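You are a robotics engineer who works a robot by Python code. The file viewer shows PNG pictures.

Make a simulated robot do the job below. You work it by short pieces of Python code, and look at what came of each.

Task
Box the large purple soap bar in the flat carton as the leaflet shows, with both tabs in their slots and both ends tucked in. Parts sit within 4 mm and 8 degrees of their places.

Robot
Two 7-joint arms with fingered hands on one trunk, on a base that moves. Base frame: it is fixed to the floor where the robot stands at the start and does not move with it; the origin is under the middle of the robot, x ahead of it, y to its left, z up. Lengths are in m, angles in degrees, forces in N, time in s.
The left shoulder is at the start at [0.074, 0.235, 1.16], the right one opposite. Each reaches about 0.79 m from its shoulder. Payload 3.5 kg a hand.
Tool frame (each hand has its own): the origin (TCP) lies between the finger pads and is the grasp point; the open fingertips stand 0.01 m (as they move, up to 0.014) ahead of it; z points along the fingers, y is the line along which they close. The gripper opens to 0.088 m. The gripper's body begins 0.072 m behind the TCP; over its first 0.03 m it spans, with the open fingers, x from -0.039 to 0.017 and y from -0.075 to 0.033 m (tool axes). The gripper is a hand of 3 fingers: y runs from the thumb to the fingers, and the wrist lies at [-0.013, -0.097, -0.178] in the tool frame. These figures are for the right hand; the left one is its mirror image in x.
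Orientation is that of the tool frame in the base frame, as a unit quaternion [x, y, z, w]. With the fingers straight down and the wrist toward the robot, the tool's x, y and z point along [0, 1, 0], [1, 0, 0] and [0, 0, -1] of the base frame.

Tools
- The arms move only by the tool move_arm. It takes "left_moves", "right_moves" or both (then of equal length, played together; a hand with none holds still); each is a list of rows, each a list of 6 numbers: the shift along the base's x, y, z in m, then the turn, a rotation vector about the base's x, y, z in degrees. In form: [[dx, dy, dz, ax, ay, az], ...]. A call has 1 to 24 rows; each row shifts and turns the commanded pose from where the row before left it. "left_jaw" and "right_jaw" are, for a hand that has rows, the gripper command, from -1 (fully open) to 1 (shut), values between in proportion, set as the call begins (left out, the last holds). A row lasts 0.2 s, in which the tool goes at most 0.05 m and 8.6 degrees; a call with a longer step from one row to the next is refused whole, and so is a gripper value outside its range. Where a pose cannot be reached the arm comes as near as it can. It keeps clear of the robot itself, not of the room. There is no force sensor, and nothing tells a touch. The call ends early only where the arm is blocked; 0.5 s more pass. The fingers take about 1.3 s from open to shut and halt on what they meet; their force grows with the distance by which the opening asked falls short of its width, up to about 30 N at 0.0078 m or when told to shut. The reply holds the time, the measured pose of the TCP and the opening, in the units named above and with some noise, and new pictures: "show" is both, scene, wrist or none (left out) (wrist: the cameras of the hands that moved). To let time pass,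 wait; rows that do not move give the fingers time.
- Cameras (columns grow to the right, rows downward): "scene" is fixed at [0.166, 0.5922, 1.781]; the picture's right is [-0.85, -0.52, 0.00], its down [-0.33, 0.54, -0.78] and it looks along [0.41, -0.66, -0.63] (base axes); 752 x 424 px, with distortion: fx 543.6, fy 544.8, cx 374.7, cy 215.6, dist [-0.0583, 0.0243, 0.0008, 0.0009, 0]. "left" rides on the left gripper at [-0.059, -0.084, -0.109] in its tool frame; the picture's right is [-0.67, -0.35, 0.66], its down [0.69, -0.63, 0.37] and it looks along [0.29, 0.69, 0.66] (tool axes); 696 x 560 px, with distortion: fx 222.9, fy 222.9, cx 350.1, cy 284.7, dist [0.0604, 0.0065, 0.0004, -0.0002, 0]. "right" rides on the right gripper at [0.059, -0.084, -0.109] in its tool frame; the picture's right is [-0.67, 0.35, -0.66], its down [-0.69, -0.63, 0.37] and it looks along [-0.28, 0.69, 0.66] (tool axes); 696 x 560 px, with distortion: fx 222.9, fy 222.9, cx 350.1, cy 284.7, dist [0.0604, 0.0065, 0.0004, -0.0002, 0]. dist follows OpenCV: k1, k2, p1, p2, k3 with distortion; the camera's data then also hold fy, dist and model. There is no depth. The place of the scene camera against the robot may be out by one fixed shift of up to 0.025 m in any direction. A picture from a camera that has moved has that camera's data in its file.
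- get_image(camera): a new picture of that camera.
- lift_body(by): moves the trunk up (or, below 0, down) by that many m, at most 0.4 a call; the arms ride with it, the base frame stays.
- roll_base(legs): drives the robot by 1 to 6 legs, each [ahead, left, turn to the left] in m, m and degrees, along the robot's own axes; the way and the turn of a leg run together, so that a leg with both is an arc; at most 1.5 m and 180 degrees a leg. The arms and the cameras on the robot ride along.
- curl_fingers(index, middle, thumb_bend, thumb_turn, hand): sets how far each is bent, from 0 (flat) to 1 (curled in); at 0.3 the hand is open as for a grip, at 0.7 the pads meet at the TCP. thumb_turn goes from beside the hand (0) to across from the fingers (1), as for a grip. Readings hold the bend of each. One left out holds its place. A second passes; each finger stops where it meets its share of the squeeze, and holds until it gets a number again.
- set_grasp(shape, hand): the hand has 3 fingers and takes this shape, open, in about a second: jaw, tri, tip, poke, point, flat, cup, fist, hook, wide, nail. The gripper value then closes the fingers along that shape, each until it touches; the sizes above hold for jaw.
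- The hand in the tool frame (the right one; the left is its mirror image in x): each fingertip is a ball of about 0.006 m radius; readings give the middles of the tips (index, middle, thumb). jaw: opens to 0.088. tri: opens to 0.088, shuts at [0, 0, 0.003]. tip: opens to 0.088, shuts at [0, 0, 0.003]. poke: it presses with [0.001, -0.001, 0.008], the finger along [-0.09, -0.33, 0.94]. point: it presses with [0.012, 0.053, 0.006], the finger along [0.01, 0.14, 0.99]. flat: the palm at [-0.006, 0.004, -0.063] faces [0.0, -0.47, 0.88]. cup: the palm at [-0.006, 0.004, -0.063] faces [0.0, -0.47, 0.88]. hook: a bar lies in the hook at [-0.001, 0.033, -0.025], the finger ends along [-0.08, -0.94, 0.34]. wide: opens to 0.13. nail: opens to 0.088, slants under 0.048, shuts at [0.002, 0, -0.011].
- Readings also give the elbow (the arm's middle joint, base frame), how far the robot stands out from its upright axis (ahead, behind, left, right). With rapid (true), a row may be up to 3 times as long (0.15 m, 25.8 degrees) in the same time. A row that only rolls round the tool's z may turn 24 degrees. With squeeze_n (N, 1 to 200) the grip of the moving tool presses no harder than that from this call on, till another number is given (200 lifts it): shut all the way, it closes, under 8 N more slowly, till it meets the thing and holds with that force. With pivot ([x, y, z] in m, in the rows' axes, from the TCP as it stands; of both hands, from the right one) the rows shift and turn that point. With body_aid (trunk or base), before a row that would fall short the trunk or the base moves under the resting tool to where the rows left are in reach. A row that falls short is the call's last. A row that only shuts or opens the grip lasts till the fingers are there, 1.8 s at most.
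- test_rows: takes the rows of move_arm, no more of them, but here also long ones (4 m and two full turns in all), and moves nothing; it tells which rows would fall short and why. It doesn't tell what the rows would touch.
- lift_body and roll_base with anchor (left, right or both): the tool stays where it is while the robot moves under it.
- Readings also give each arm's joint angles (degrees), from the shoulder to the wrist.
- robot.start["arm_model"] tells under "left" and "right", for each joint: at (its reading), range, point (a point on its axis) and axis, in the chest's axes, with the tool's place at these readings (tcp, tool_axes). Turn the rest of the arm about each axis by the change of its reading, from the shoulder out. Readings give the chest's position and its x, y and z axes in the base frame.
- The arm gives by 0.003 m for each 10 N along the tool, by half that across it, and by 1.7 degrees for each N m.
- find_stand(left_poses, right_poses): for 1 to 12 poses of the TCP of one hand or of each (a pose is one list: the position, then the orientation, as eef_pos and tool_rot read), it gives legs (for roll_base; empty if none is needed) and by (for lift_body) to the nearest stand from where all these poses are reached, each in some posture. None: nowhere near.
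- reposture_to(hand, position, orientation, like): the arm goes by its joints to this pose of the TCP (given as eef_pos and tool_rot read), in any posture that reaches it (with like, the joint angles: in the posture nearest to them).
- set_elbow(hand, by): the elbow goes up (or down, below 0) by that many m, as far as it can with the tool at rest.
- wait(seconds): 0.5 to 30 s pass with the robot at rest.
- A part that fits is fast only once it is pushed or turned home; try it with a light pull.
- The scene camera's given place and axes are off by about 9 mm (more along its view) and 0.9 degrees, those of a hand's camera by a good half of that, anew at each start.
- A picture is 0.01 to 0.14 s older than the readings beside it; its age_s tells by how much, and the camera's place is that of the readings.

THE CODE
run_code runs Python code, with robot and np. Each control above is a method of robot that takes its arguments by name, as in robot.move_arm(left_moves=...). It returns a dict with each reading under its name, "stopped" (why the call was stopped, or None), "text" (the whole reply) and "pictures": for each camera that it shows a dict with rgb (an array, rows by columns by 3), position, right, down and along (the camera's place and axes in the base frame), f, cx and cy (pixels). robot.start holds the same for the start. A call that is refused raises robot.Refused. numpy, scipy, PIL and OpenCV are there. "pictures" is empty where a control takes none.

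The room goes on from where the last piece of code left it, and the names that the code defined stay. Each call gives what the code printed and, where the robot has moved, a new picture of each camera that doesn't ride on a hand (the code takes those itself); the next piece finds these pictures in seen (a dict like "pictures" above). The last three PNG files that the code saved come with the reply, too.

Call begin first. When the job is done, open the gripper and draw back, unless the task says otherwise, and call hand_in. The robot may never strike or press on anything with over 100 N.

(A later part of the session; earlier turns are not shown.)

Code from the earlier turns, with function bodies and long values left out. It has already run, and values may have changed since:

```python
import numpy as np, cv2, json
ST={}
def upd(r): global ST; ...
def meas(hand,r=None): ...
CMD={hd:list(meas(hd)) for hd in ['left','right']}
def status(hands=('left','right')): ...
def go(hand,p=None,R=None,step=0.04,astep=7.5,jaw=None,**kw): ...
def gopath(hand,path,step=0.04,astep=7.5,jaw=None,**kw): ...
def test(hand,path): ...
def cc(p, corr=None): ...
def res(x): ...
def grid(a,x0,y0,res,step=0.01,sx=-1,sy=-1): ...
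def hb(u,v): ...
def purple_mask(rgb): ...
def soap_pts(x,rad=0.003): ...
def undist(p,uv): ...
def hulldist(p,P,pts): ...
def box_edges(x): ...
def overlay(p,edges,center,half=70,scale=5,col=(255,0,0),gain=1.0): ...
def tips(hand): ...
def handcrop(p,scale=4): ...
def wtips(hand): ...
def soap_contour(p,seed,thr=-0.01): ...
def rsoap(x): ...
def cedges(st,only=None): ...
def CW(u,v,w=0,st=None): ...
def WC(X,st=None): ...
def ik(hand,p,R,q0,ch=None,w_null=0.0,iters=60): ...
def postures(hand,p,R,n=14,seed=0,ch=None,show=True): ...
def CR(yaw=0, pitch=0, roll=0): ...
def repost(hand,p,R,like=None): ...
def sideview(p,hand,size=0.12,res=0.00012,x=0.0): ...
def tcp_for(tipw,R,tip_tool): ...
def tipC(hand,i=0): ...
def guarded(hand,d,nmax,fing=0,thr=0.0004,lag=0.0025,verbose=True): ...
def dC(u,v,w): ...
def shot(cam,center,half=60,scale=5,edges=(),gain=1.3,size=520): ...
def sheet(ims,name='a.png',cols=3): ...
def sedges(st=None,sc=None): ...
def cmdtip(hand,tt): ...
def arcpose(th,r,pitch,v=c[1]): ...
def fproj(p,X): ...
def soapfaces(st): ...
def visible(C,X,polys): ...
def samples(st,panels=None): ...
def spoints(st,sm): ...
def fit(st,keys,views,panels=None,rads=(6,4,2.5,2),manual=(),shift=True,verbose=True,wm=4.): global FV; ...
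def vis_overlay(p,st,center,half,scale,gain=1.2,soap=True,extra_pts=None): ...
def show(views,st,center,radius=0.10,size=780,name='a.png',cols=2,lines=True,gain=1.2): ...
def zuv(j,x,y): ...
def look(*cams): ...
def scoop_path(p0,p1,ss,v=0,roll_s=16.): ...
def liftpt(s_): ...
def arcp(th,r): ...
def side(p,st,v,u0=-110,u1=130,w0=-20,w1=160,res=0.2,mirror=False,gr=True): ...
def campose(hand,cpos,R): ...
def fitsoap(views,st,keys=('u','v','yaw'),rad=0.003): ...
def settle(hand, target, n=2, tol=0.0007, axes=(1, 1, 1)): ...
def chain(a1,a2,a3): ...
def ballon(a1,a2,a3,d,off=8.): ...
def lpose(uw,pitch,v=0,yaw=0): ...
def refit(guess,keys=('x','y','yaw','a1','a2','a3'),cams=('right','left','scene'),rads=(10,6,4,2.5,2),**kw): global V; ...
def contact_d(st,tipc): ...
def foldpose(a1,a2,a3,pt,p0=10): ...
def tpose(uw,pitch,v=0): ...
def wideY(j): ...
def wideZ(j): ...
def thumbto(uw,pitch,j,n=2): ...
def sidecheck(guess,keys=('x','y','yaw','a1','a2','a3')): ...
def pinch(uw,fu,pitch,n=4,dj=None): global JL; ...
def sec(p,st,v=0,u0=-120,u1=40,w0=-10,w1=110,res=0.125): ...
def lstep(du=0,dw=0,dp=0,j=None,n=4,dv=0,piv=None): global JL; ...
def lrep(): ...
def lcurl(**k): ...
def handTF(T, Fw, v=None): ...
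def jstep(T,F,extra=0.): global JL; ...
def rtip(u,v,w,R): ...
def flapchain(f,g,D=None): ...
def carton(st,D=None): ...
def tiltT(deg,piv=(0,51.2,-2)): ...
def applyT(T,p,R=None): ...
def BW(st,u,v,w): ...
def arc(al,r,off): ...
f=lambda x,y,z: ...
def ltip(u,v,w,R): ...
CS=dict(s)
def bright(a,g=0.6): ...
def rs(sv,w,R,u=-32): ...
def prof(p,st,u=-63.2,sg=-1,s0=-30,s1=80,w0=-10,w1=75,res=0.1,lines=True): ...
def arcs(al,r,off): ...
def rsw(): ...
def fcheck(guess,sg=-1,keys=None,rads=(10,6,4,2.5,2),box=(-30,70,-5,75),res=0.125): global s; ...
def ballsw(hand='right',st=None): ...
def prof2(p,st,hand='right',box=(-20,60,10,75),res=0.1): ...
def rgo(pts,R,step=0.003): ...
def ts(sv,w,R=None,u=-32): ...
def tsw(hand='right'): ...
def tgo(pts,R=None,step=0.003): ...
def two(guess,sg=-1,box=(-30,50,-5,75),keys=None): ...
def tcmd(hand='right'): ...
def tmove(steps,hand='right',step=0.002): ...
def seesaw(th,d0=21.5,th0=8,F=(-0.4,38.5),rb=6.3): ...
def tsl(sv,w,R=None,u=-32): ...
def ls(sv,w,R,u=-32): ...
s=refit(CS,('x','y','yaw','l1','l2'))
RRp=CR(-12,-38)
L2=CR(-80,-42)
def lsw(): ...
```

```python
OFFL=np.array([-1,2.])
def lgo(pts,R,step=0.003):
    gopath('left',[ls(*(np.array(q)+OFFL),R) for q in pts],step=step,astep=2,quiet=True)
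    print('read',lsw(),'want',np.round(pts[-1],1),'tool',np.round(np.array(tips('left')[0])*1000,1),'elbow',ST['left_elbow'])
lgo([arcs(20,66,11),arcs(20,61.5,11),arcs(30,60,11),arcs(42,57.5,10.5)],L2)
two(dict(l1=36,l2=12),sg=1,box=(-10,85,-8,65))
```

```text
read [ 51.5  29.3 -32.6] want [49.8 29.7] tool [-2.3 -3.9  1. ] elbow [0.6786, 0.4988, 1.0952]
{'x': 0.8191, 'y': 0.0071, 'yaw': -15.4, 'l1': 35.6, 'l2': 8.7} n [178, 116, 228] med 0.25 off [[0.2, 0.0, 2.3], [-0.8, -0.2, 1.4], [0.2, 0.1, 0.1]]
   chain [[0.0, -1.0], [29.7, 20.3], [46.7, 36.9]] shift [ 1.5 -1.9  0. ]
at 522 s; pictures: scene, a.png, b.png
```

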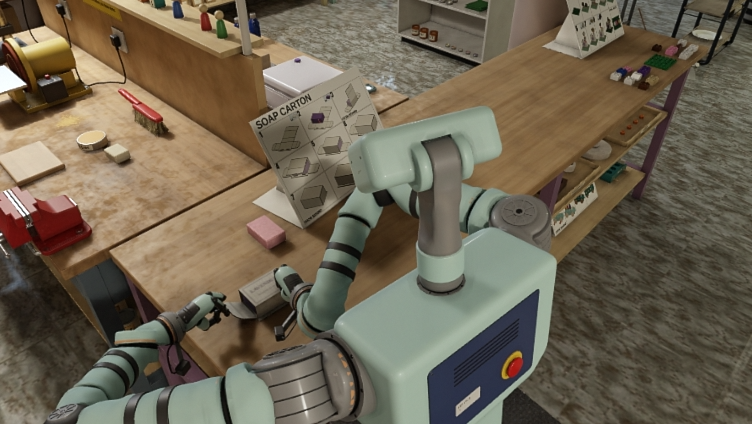

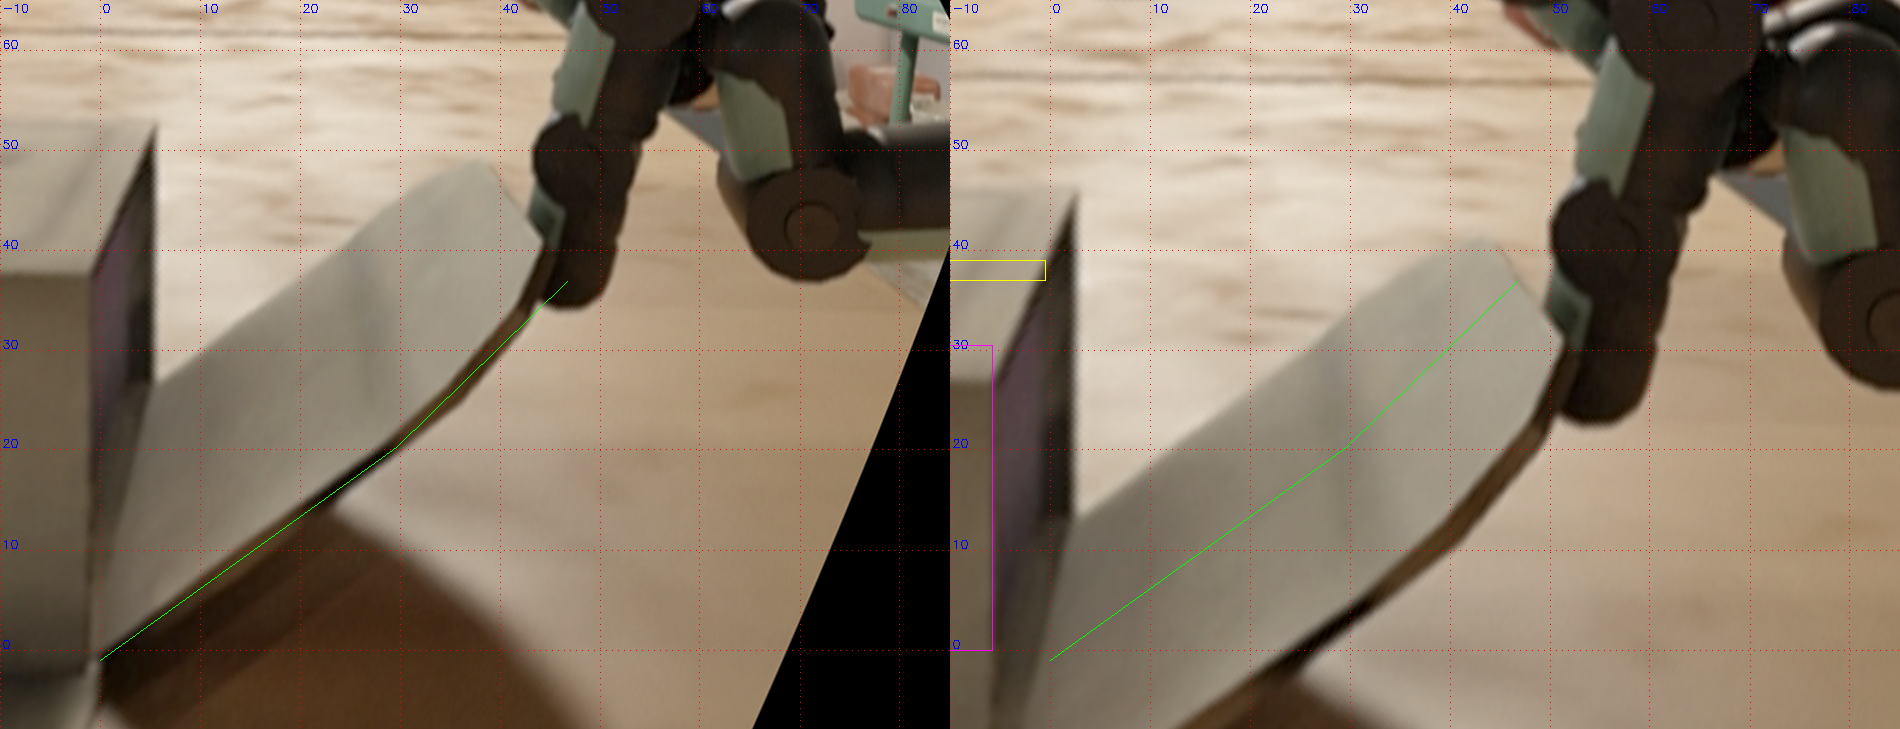

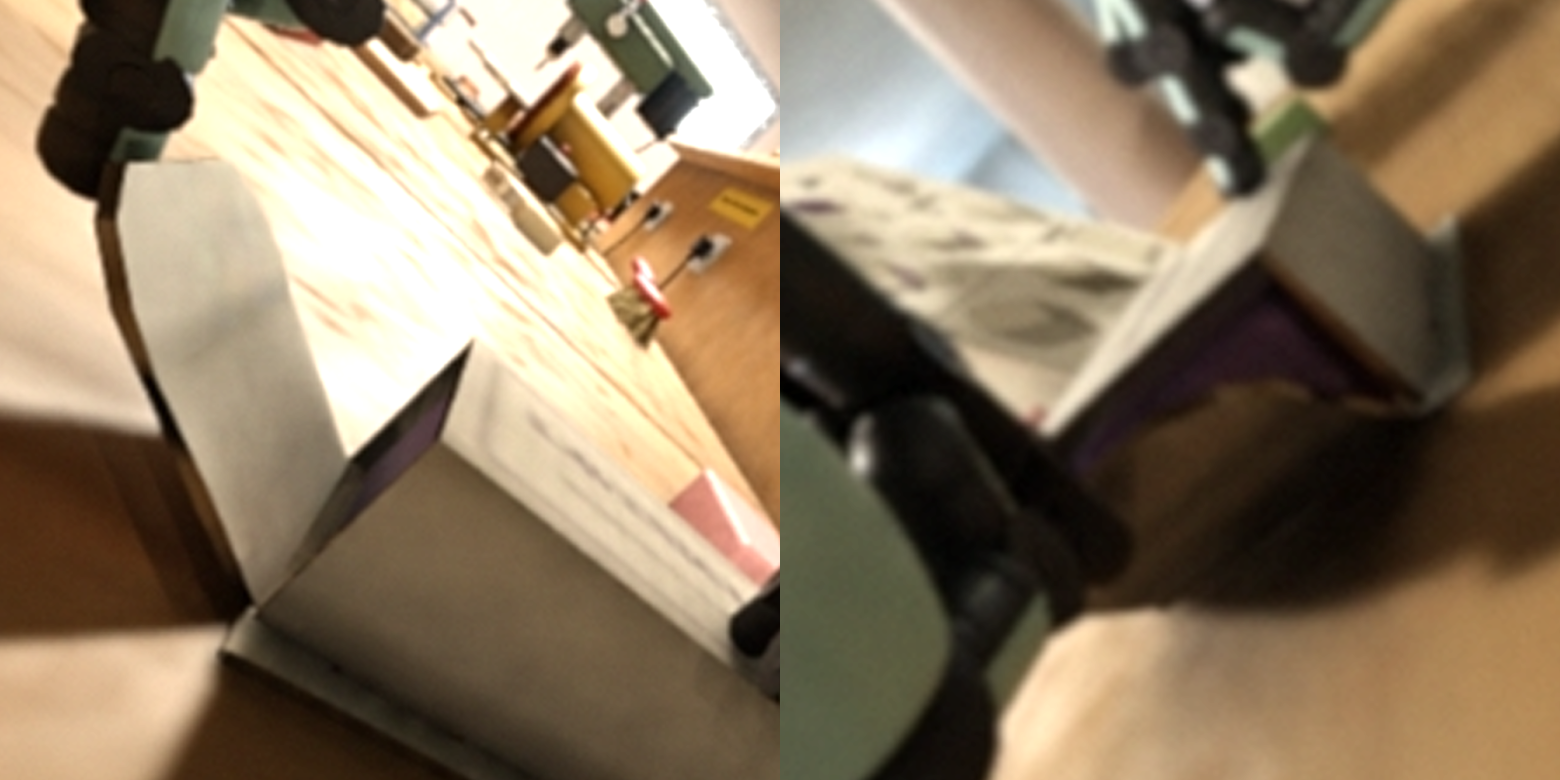

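```python
lgo([arcs(55,55.5,10),arcs(68,54.5,8),arcs(80,54,6)],L2)
two(dict(l1=74,l2=12),sg=1,box=(-30,50,-5,75))
```

```text
read [ 19.2  48.4 -34.4] want [15.3 51.1] tool [-3.8 -8.  -1.9] elbow [0.6875, 0.4856, 1.1017]
{'x': 0.8211, 'y': 0.0063, 'yaw': -15.2, 'l1': 73.1, 'l2': 10.3} n [149, 79, 137] med 0.23 off [[-0.1, 0.4, 3.1], [-0.1, -0.1, 1.8], [2.0, -0.2, 0.4]]
   chain [[0.0, -1.0], [10.6, 33.9], [13.4, 57.6]] shift [ 3.6 -2.2  0. ]
at 526 s; pictures: scene, a.png, b.png
```

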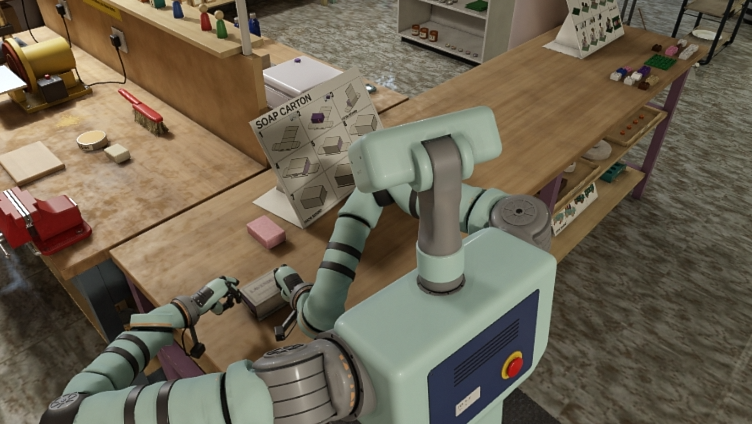

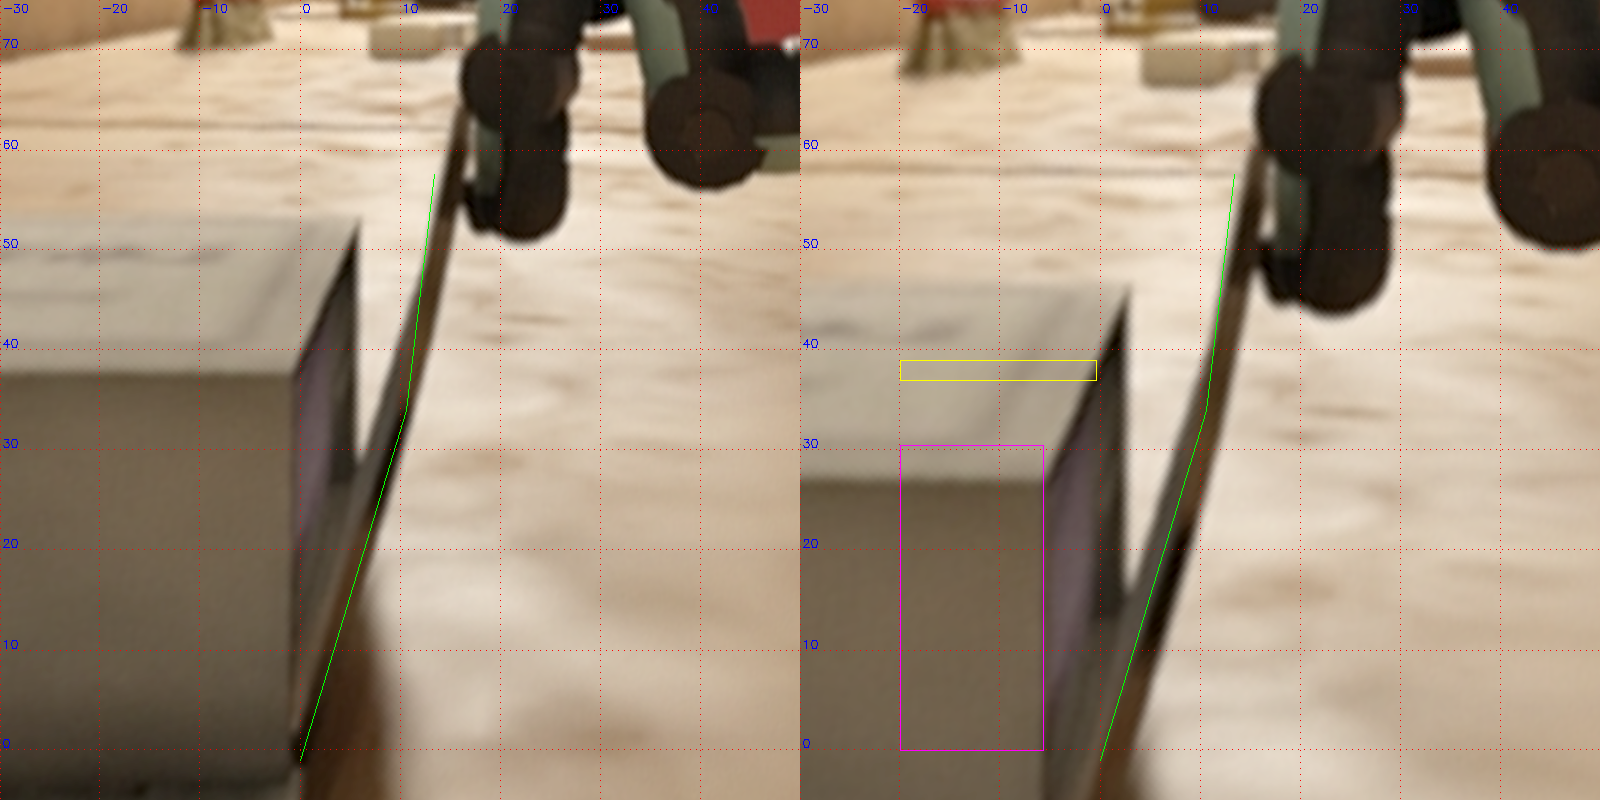

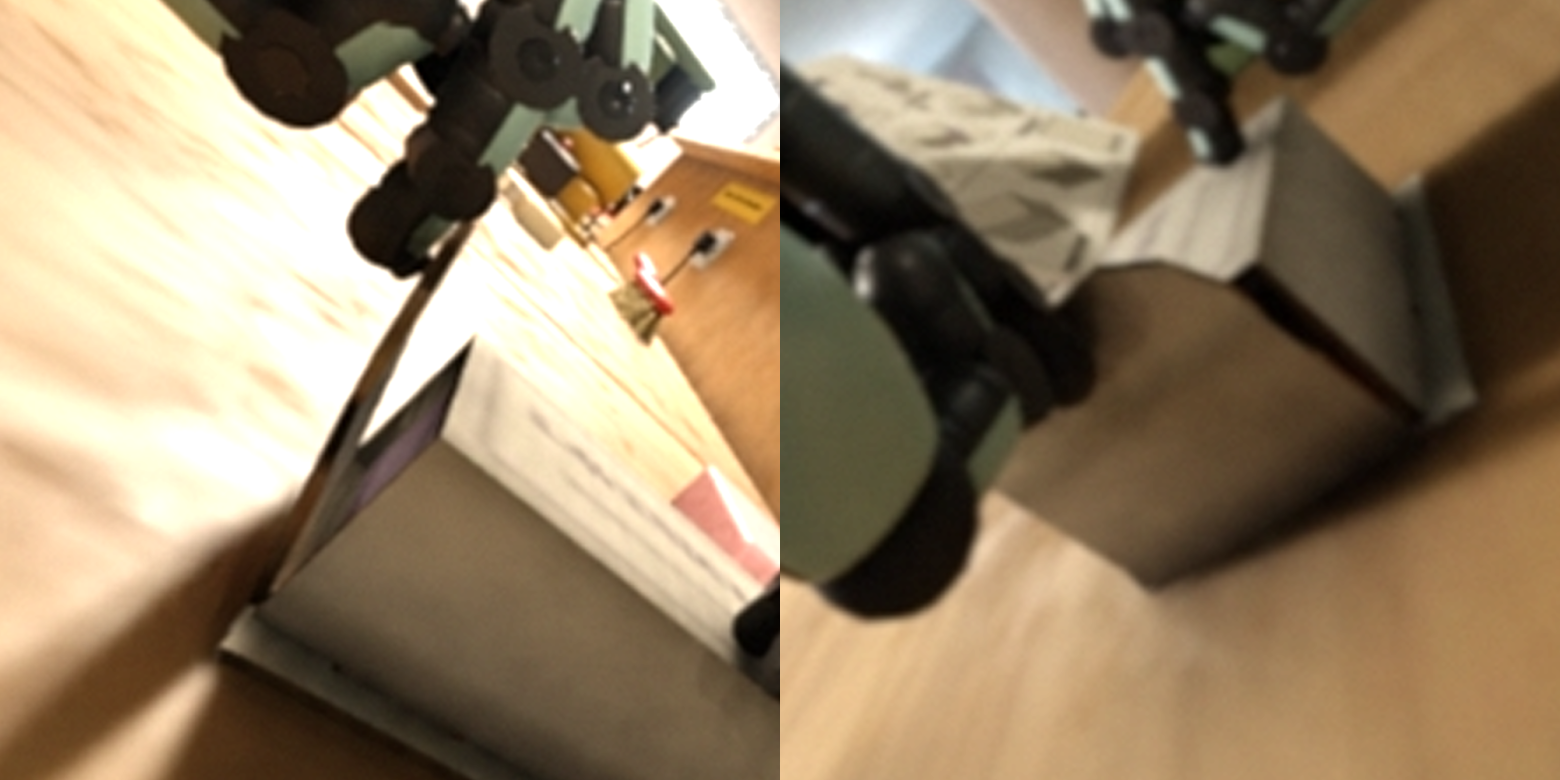

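```python
lgo([(7,53),(-1,53.5)],L2)
two(dict(l1=87,l2=12),sg=1,box=(-30,50,-5,75))
lgo([(10,53),(30,50),(50,50)],L2,step=0.005)
go('left',*ls(75,125,L2),step=0.02)
upd(robot.set_grasp(shape='wide',hand='left'))
print(tips('left'),tsw('left'))
gopath('left',[tsl(60,80),tsl(45,56)],step=0.02,astep=5,jaw=-1)
print(tips('left'),tsw('left'),tcmd('left'),ST['left_elbow'])
two(dict(l1=62,l2=4),sg=1,box=(-30,60,-5,75))
```

```text
read [  3.9  52.3 -35.2] want [-1.  53.5] tool [-3.8 -7.4 -2.1] elbow [0.6931, 0.4814, 1.0964]
{'x': 0.8186, 'y': 0.0062, 'yaw': -15.6, 'l1': 87.3, 'l2': 15.2} n [113, 80, 134] med 0.23 off [[-0.2, 0.4, 2.4], [0.1, -0.1, 1.8], [0.0, -0.2, 0.1]]
   chain [[0.0, -1.0], [1.7, 35.5], [-3.4, 58.7]] shift [ 1.2 -2.9  0. ]
read [ 48.8  49.9 -29.9] want [50 50] tool [-1.9 -1.4  1.7] elbow [0.6751, 0.5002, 1.1071]
left pos [0.8227 0.1399 0.9888] err mm [ 0.2  0.  -0.5] rot err [0.1 0.3 0.2] w 0.0 q [60.7, 84.9, -68.7, 104.1, -9.6, 48.6, 60.4]
[[-0.0039  0.0681 -0.0099]
 [ 0.0099  0.0688 -0.0098]
 [ 0.0012 -0.0655 -0.0086]] [130.   89.3 -38.3]
left pos [0.808  0.0601 0.9692] err mm [-0.3 -3.9 -1.3] rot err [0.2 0.3 0.2] w 0.129 q [50.1, 68.2, -60.1, 100.6, 1.1, 45.4, 45.1]
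[[-0.0045  0.0699 -0.0122]
 [ 0.0103  0.0717 -0.0111]
 [-0.0008 -0.0719 -0.0138]] [ 44.1  53.4 -33.1] [ 45.  56. -32.] [0.68, 0.4882, 1.0696]
{'x': 0.8191, 'y': 0.0068, 'yaw': -15.5, 'l1': 59.1, 'l2': 15.6} n [127, 110, 200] med 0.21 off [[-0.1, 0.6, 2.4], [-0.1, -0.3, 3.4], [0.2, -0.1, 0.2]]
   chain [[0.0, -1.0], [18.7, 30.3], [25.0, 53.3]] shift [ 1.6 -2.1  0. ]
at 534 s; pictures: scene, a.png, b.png
```

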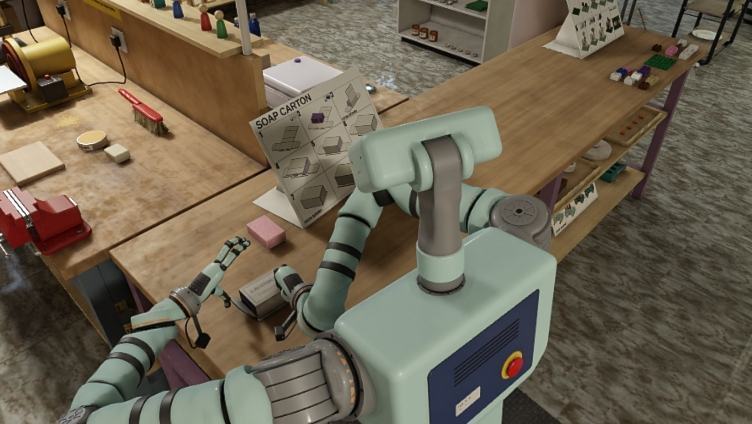

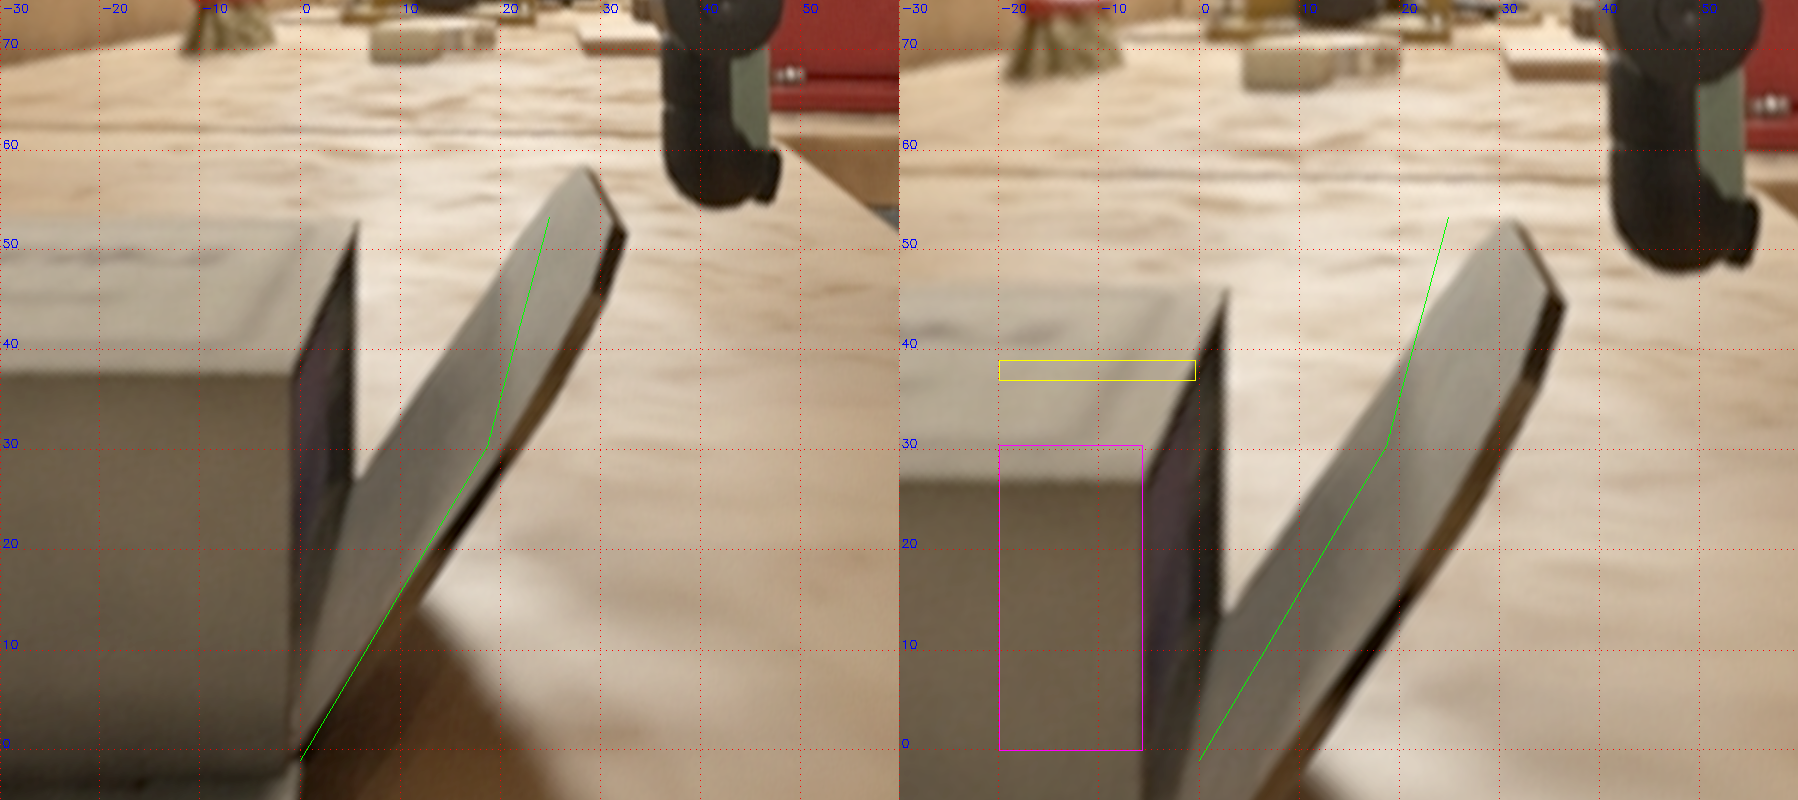

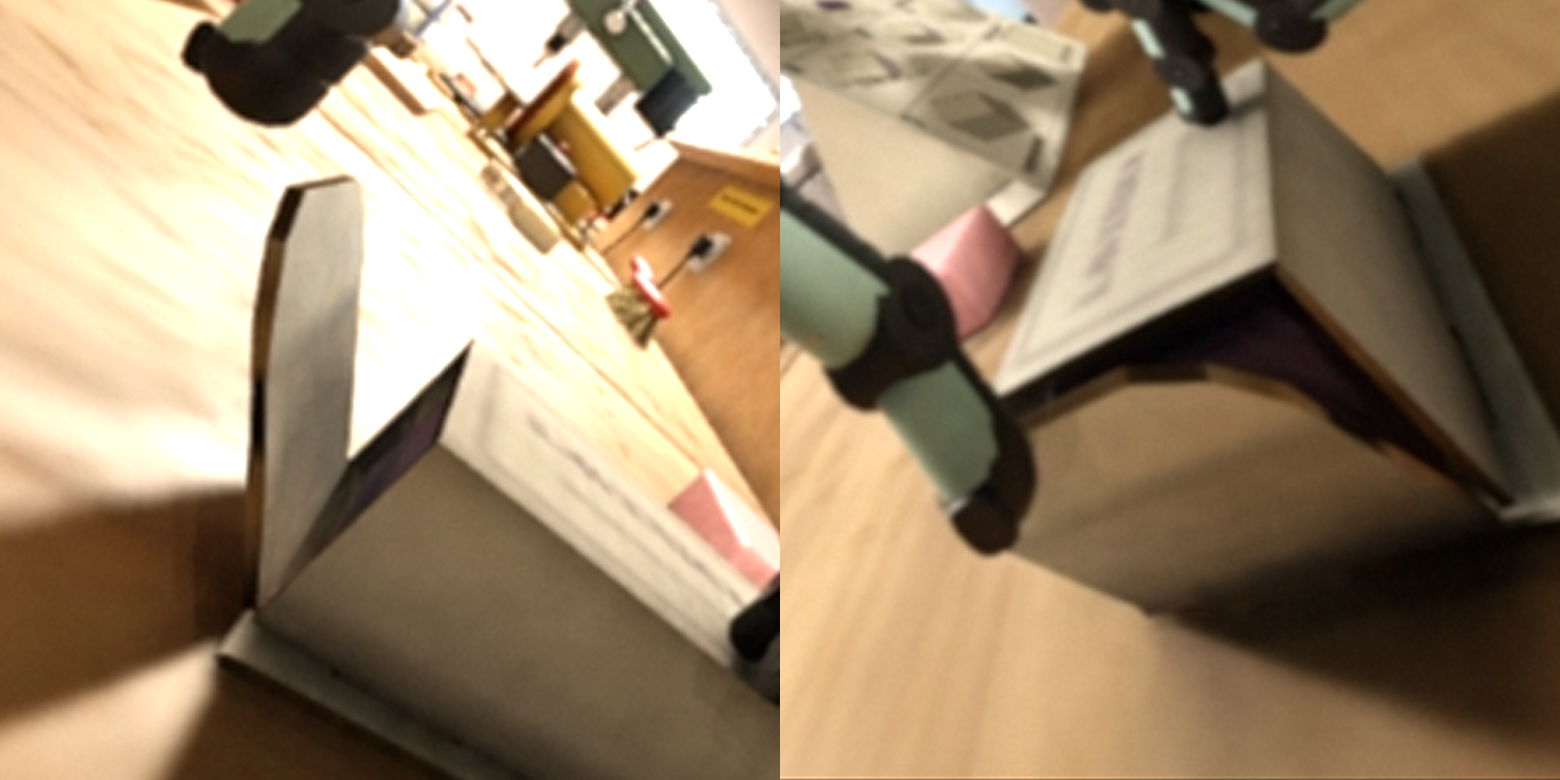

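```python
CS.update(x=0.8188,y=0.0067,yaw=-15.5);L4=CR(-80,-58)
TL=np.array([0.,1.5])
def tlgo(pts,step=0.003):
    gopath('left',[tsl(*(np.array(q)+TL)) for q in pts],step=step,astep=2,quiet=True)
    print('cmd',tcmd('left'),'read',tsw('left'),'tool',np.round(np.array(tips('left')[2])*1000,1),'lag',np.round(WC(CMD['left'][0])-WC(meas('left')[0]),1),'elbow',ST['left_elbow'])
tlgo([(44,47),(40,47.5),(27,53.3),(15,56.3),(5,57.2)])
two(dict(l1=88,l2=9),sg=1)
```

```text
cmd [  5.   58.7 -32. ] read [  6.8  56.9 -30.5] tool [  1.  -71.3 -12.8] lag [-1.4  0.3  0.5] elbow [0.6932, 0.4693, 1.0633]
{'x': 0.8186, 'y': 0.0062, 'yaw': -15.5, 'l1': 87.9, 'l2': 10.0} n [118, 90, 146] med 0.24 off [[-0.0, 0.3, 2.3], [-2.9, -0.2, 2.6], [0.2, -0.1, 0.2]]
   chain [[0.0, -1.0], [1.3, 35.5], [-2.0, 59.0]] shift [-0.  -0.5  0. ]
at 539 s; pictures: scene, a.png, b.png
```

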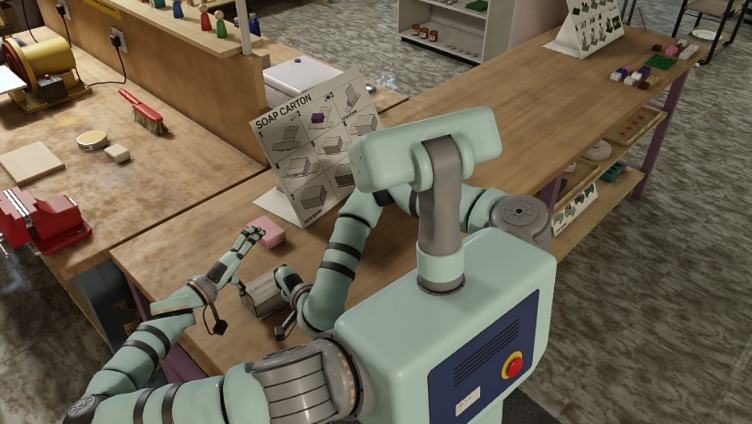

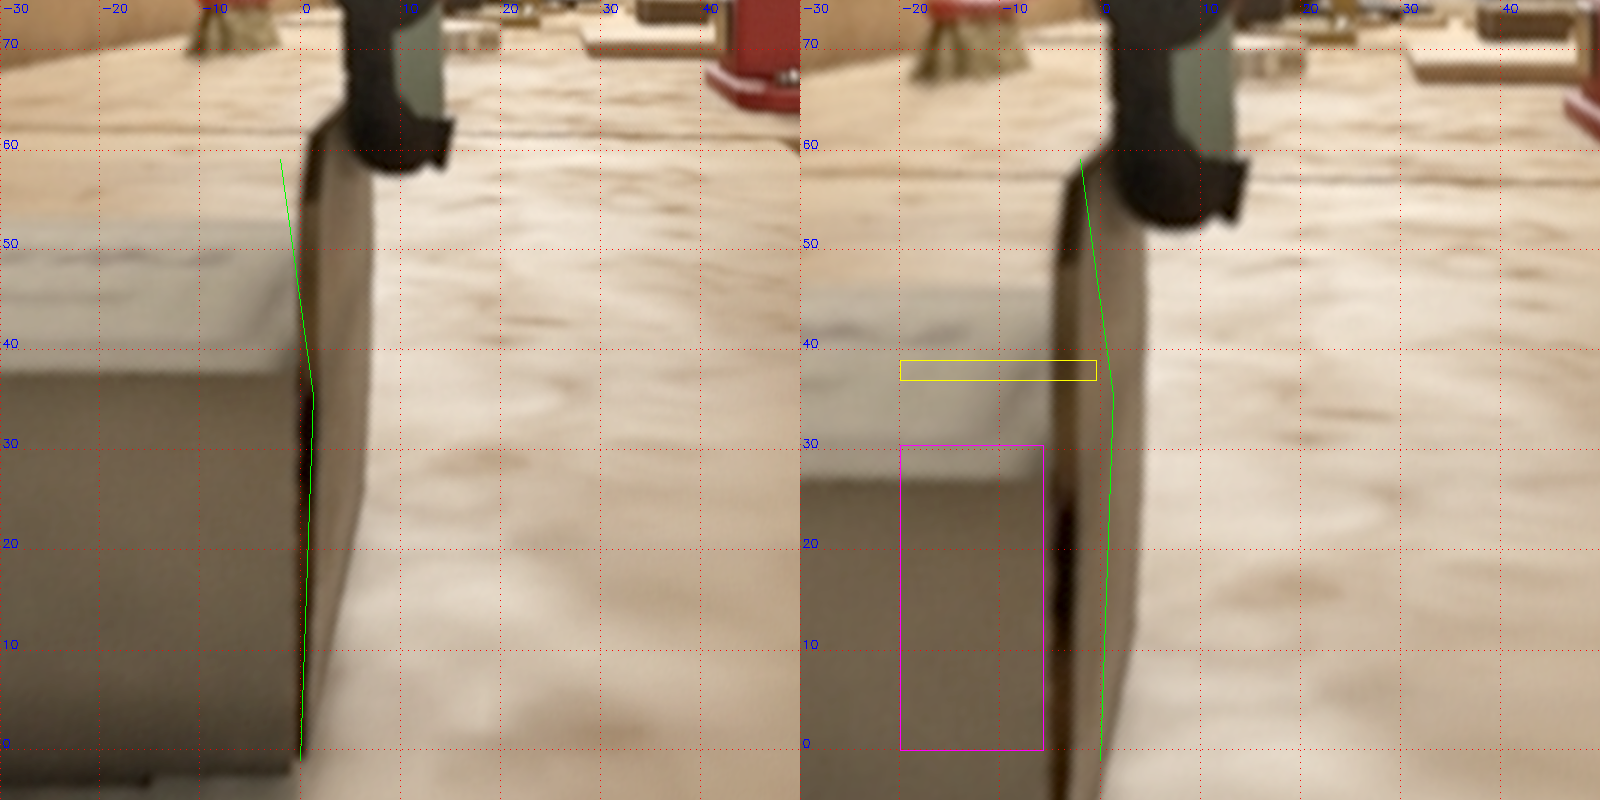

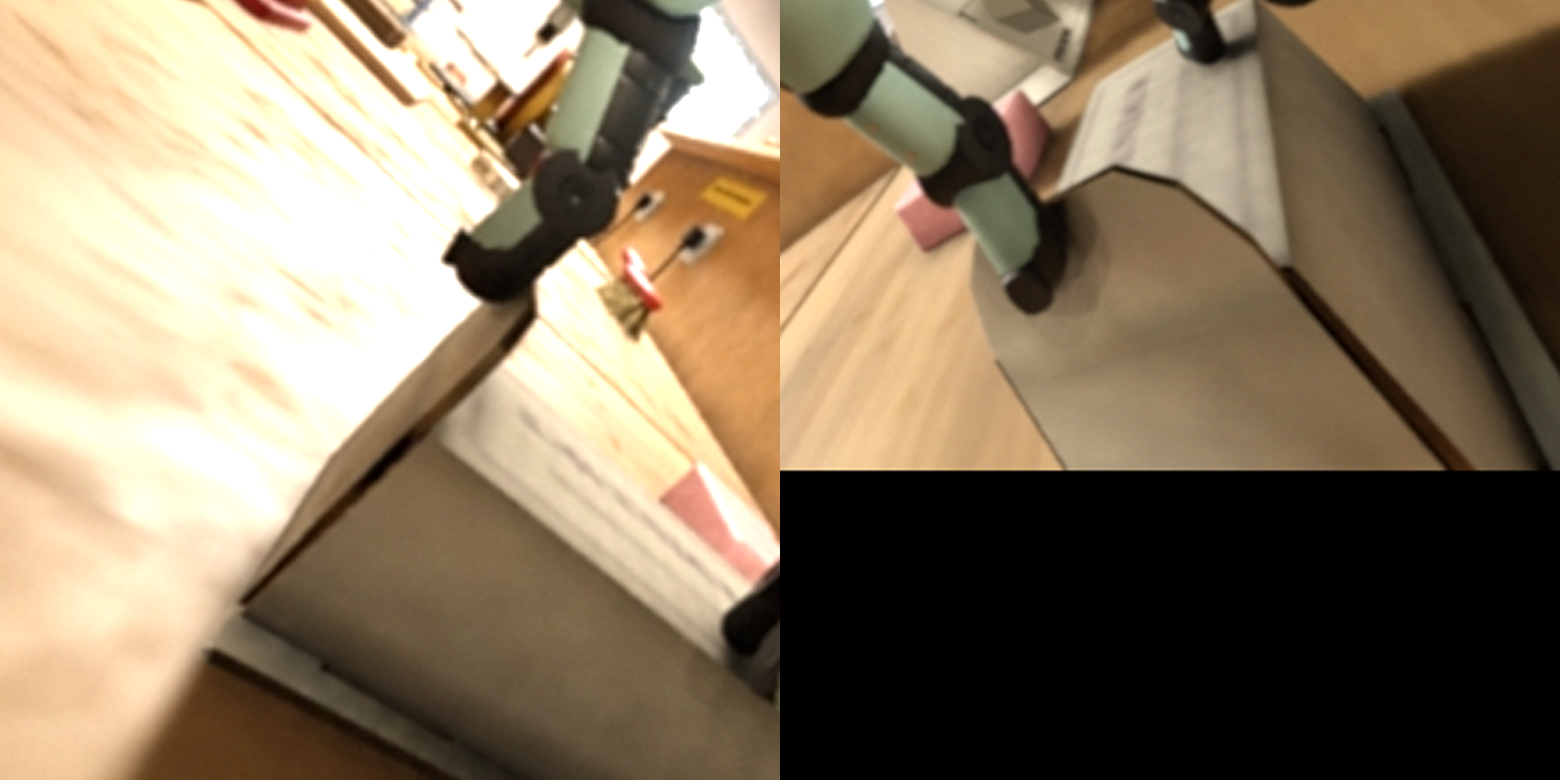

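```python
p,R=CMD['right'];go('right',p+[0,0,-0.002],R,step=0.002)
tmove([(-5,-0.3),(-4.5,-1),(-3,-1.7)],hand='left')
two(dict(l1=88,l2=28),sg=1)
tmove([(-2,-2.5),(-1,-2.5)],hand='left',step=0.0015)
two(dict(l1=85,l2=43),sg=1);status()
```

```text
right pos [0.7589 0.0029 0.9051] err mm [-0.1  2.2  2.7] rot err [-0.2  0.3 -0.2] w 0.0001 q [96.8, 10.8, -104.0, 107.1, 137.9, 151.2, -112.0]
cmd [ -7.5  55.7 -32. ] read [ -2.4  57.6 -32.1] tool [  0.5 -70.5 -15.2] lag [-0.5 -1.  -0.8] elbow [0.6955, 0.4588, 1.0595]
{'x': 0.8177, 'y': 0.0048, 'yaw': -16.0, 'l1': 83.8, 'l2': 36.9} n [115, 83, 148] med 0.23 off [[0.0, -0.0, -0.5], [-0.2, -1.1, 3.2], [0.2, 0.7, -0.1]]
   chain [[0.0, -1.0], [3.9, 35.3], [-8.3, 55.7]] shift [-0.6 -2.1  0. ]
cmd [-10.5  50.7 -32. ] read [ -4.6  51.3 -33.1] tool [ -0.6 -71.5 -13.3] lag [-0.4 -2.5 -0.8] elbow [0.6992, 0.4562, 1.0586]
{'x': 0.8176, 'y': 0.0055, 'yaw': -16.8, 'l1': 83.6, 'l2': 48.0} n [134, 85, 153] med 0.28 off [[0.0, -0.2, -0.5], [-0.2, -0.2, 3.2], [0.1, 0.6, -0.2]]
   chain [[0.0, -1.0], [4.1, 35.3], [-11.7, 53.1]] shift [-0.9 -1.5  0. ]
left pos [0.7954 0.0102 0.966 ] err mm [1.  2.3 0.8] rot err [ 1.3 -0.2  0.5] w 0.1292 q [53.9, 61.7, -62.2, 101.2, 2.0, 35.9, 47.9]
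right pos [0.7588 0.0028 0.9052] err mm [-0.2  2.1  2.8] rot err [-0.1  0.4 -0.2] w 0.0001 q [96.7, 10.9, -104.0, 107.1, 137.8, 151.1, -112.0]
at 543 s; pictures: scene, a.png, b.png
```

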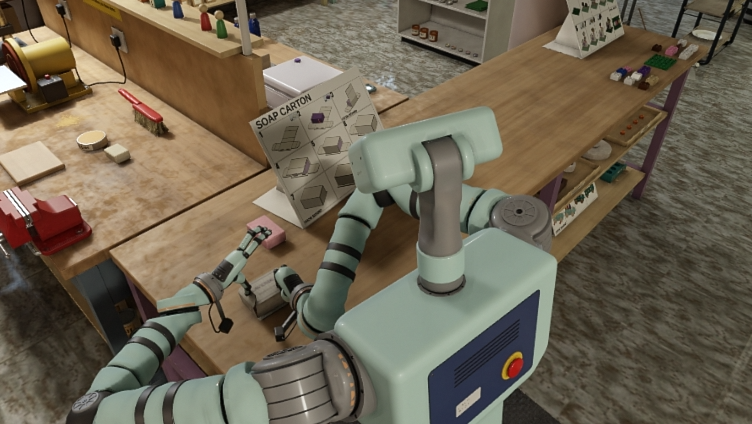

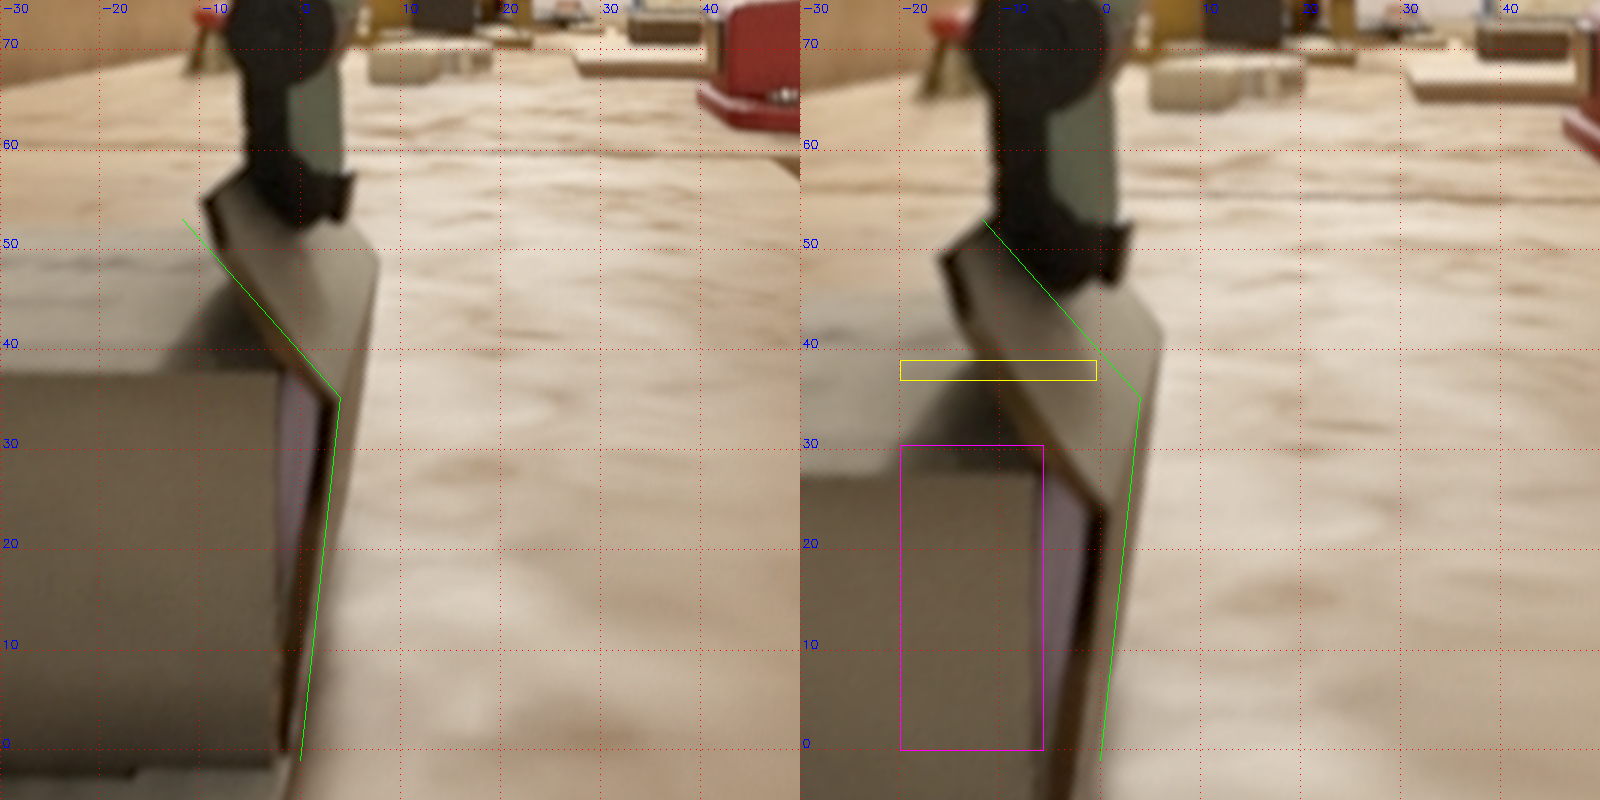

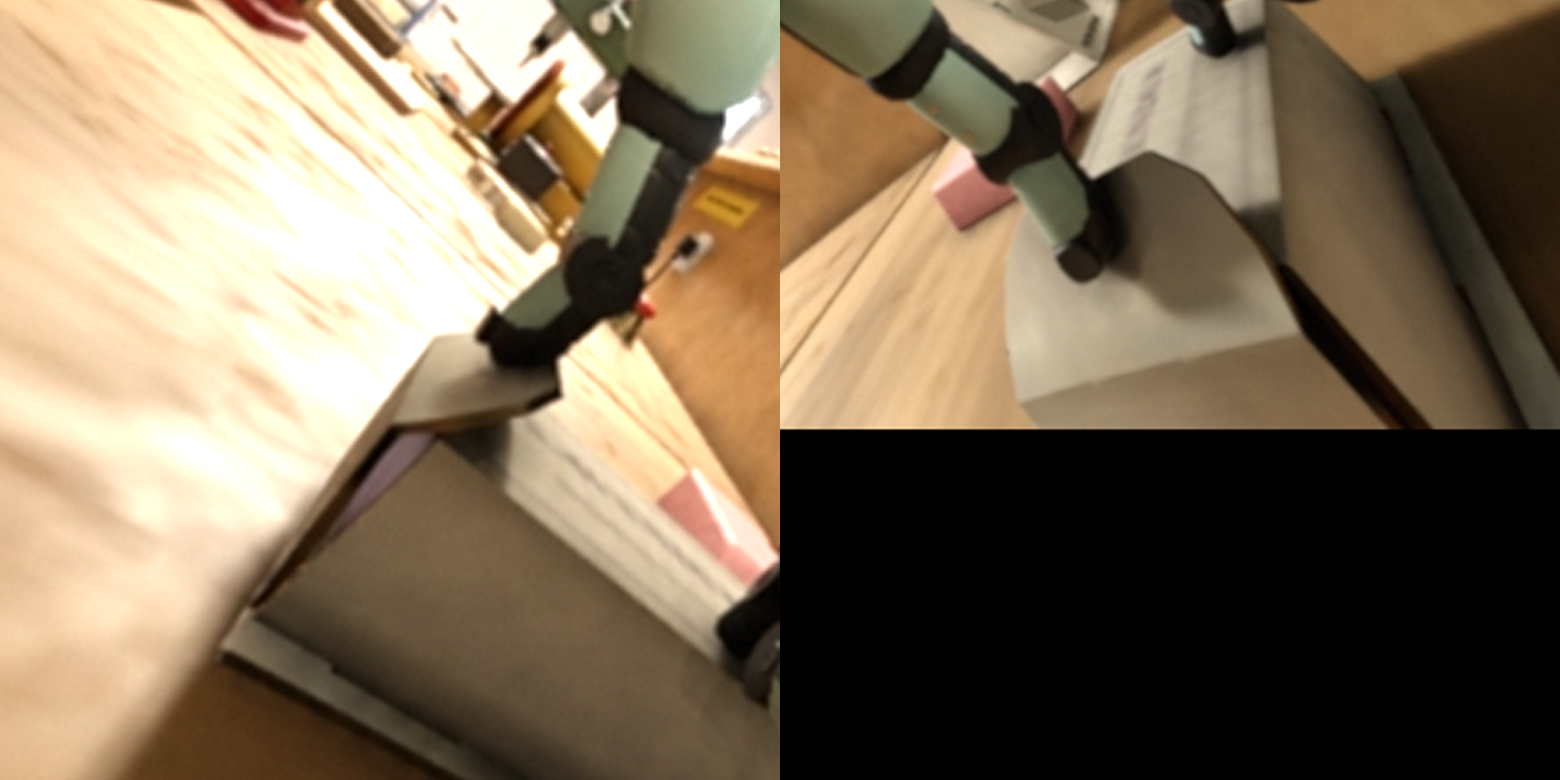

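```python
upd(robot.wait(seconds=2))
tmove([(3,3),(8,2.5),(14,0),(18,-1)],hand='left',step=0.003)
two(dict(l1=64,l2=24),sg=1,box=(-25,45,0,80))
```

```text
cmd [ 32.5  55.2 -32. ] read [ 34.1  54.2 -32.3] tool [ -0.6 -71.5 -13.3] lag [-1.4  0.7 -0.2] elbow [0.6852, 0.4785, 1.0682]
{'x': 0.8187, 'y': 0.005, 'yaw': -16.1, 'l1': 63.8, 'l2': 26.8} n [167, 107, 125] med 0.23 off [[-0.0, 0.4, -0.2], [-0.2, -1.1, 2.3], [0.2, 0.0, 0.1]]
   chain [[0.0, -1.0], [16.1, 31.7], [15.9, 55.5]] shift [ 0.3 -1.7  0. ]
at 549 s; pictures: scene, a.png, b.png
```

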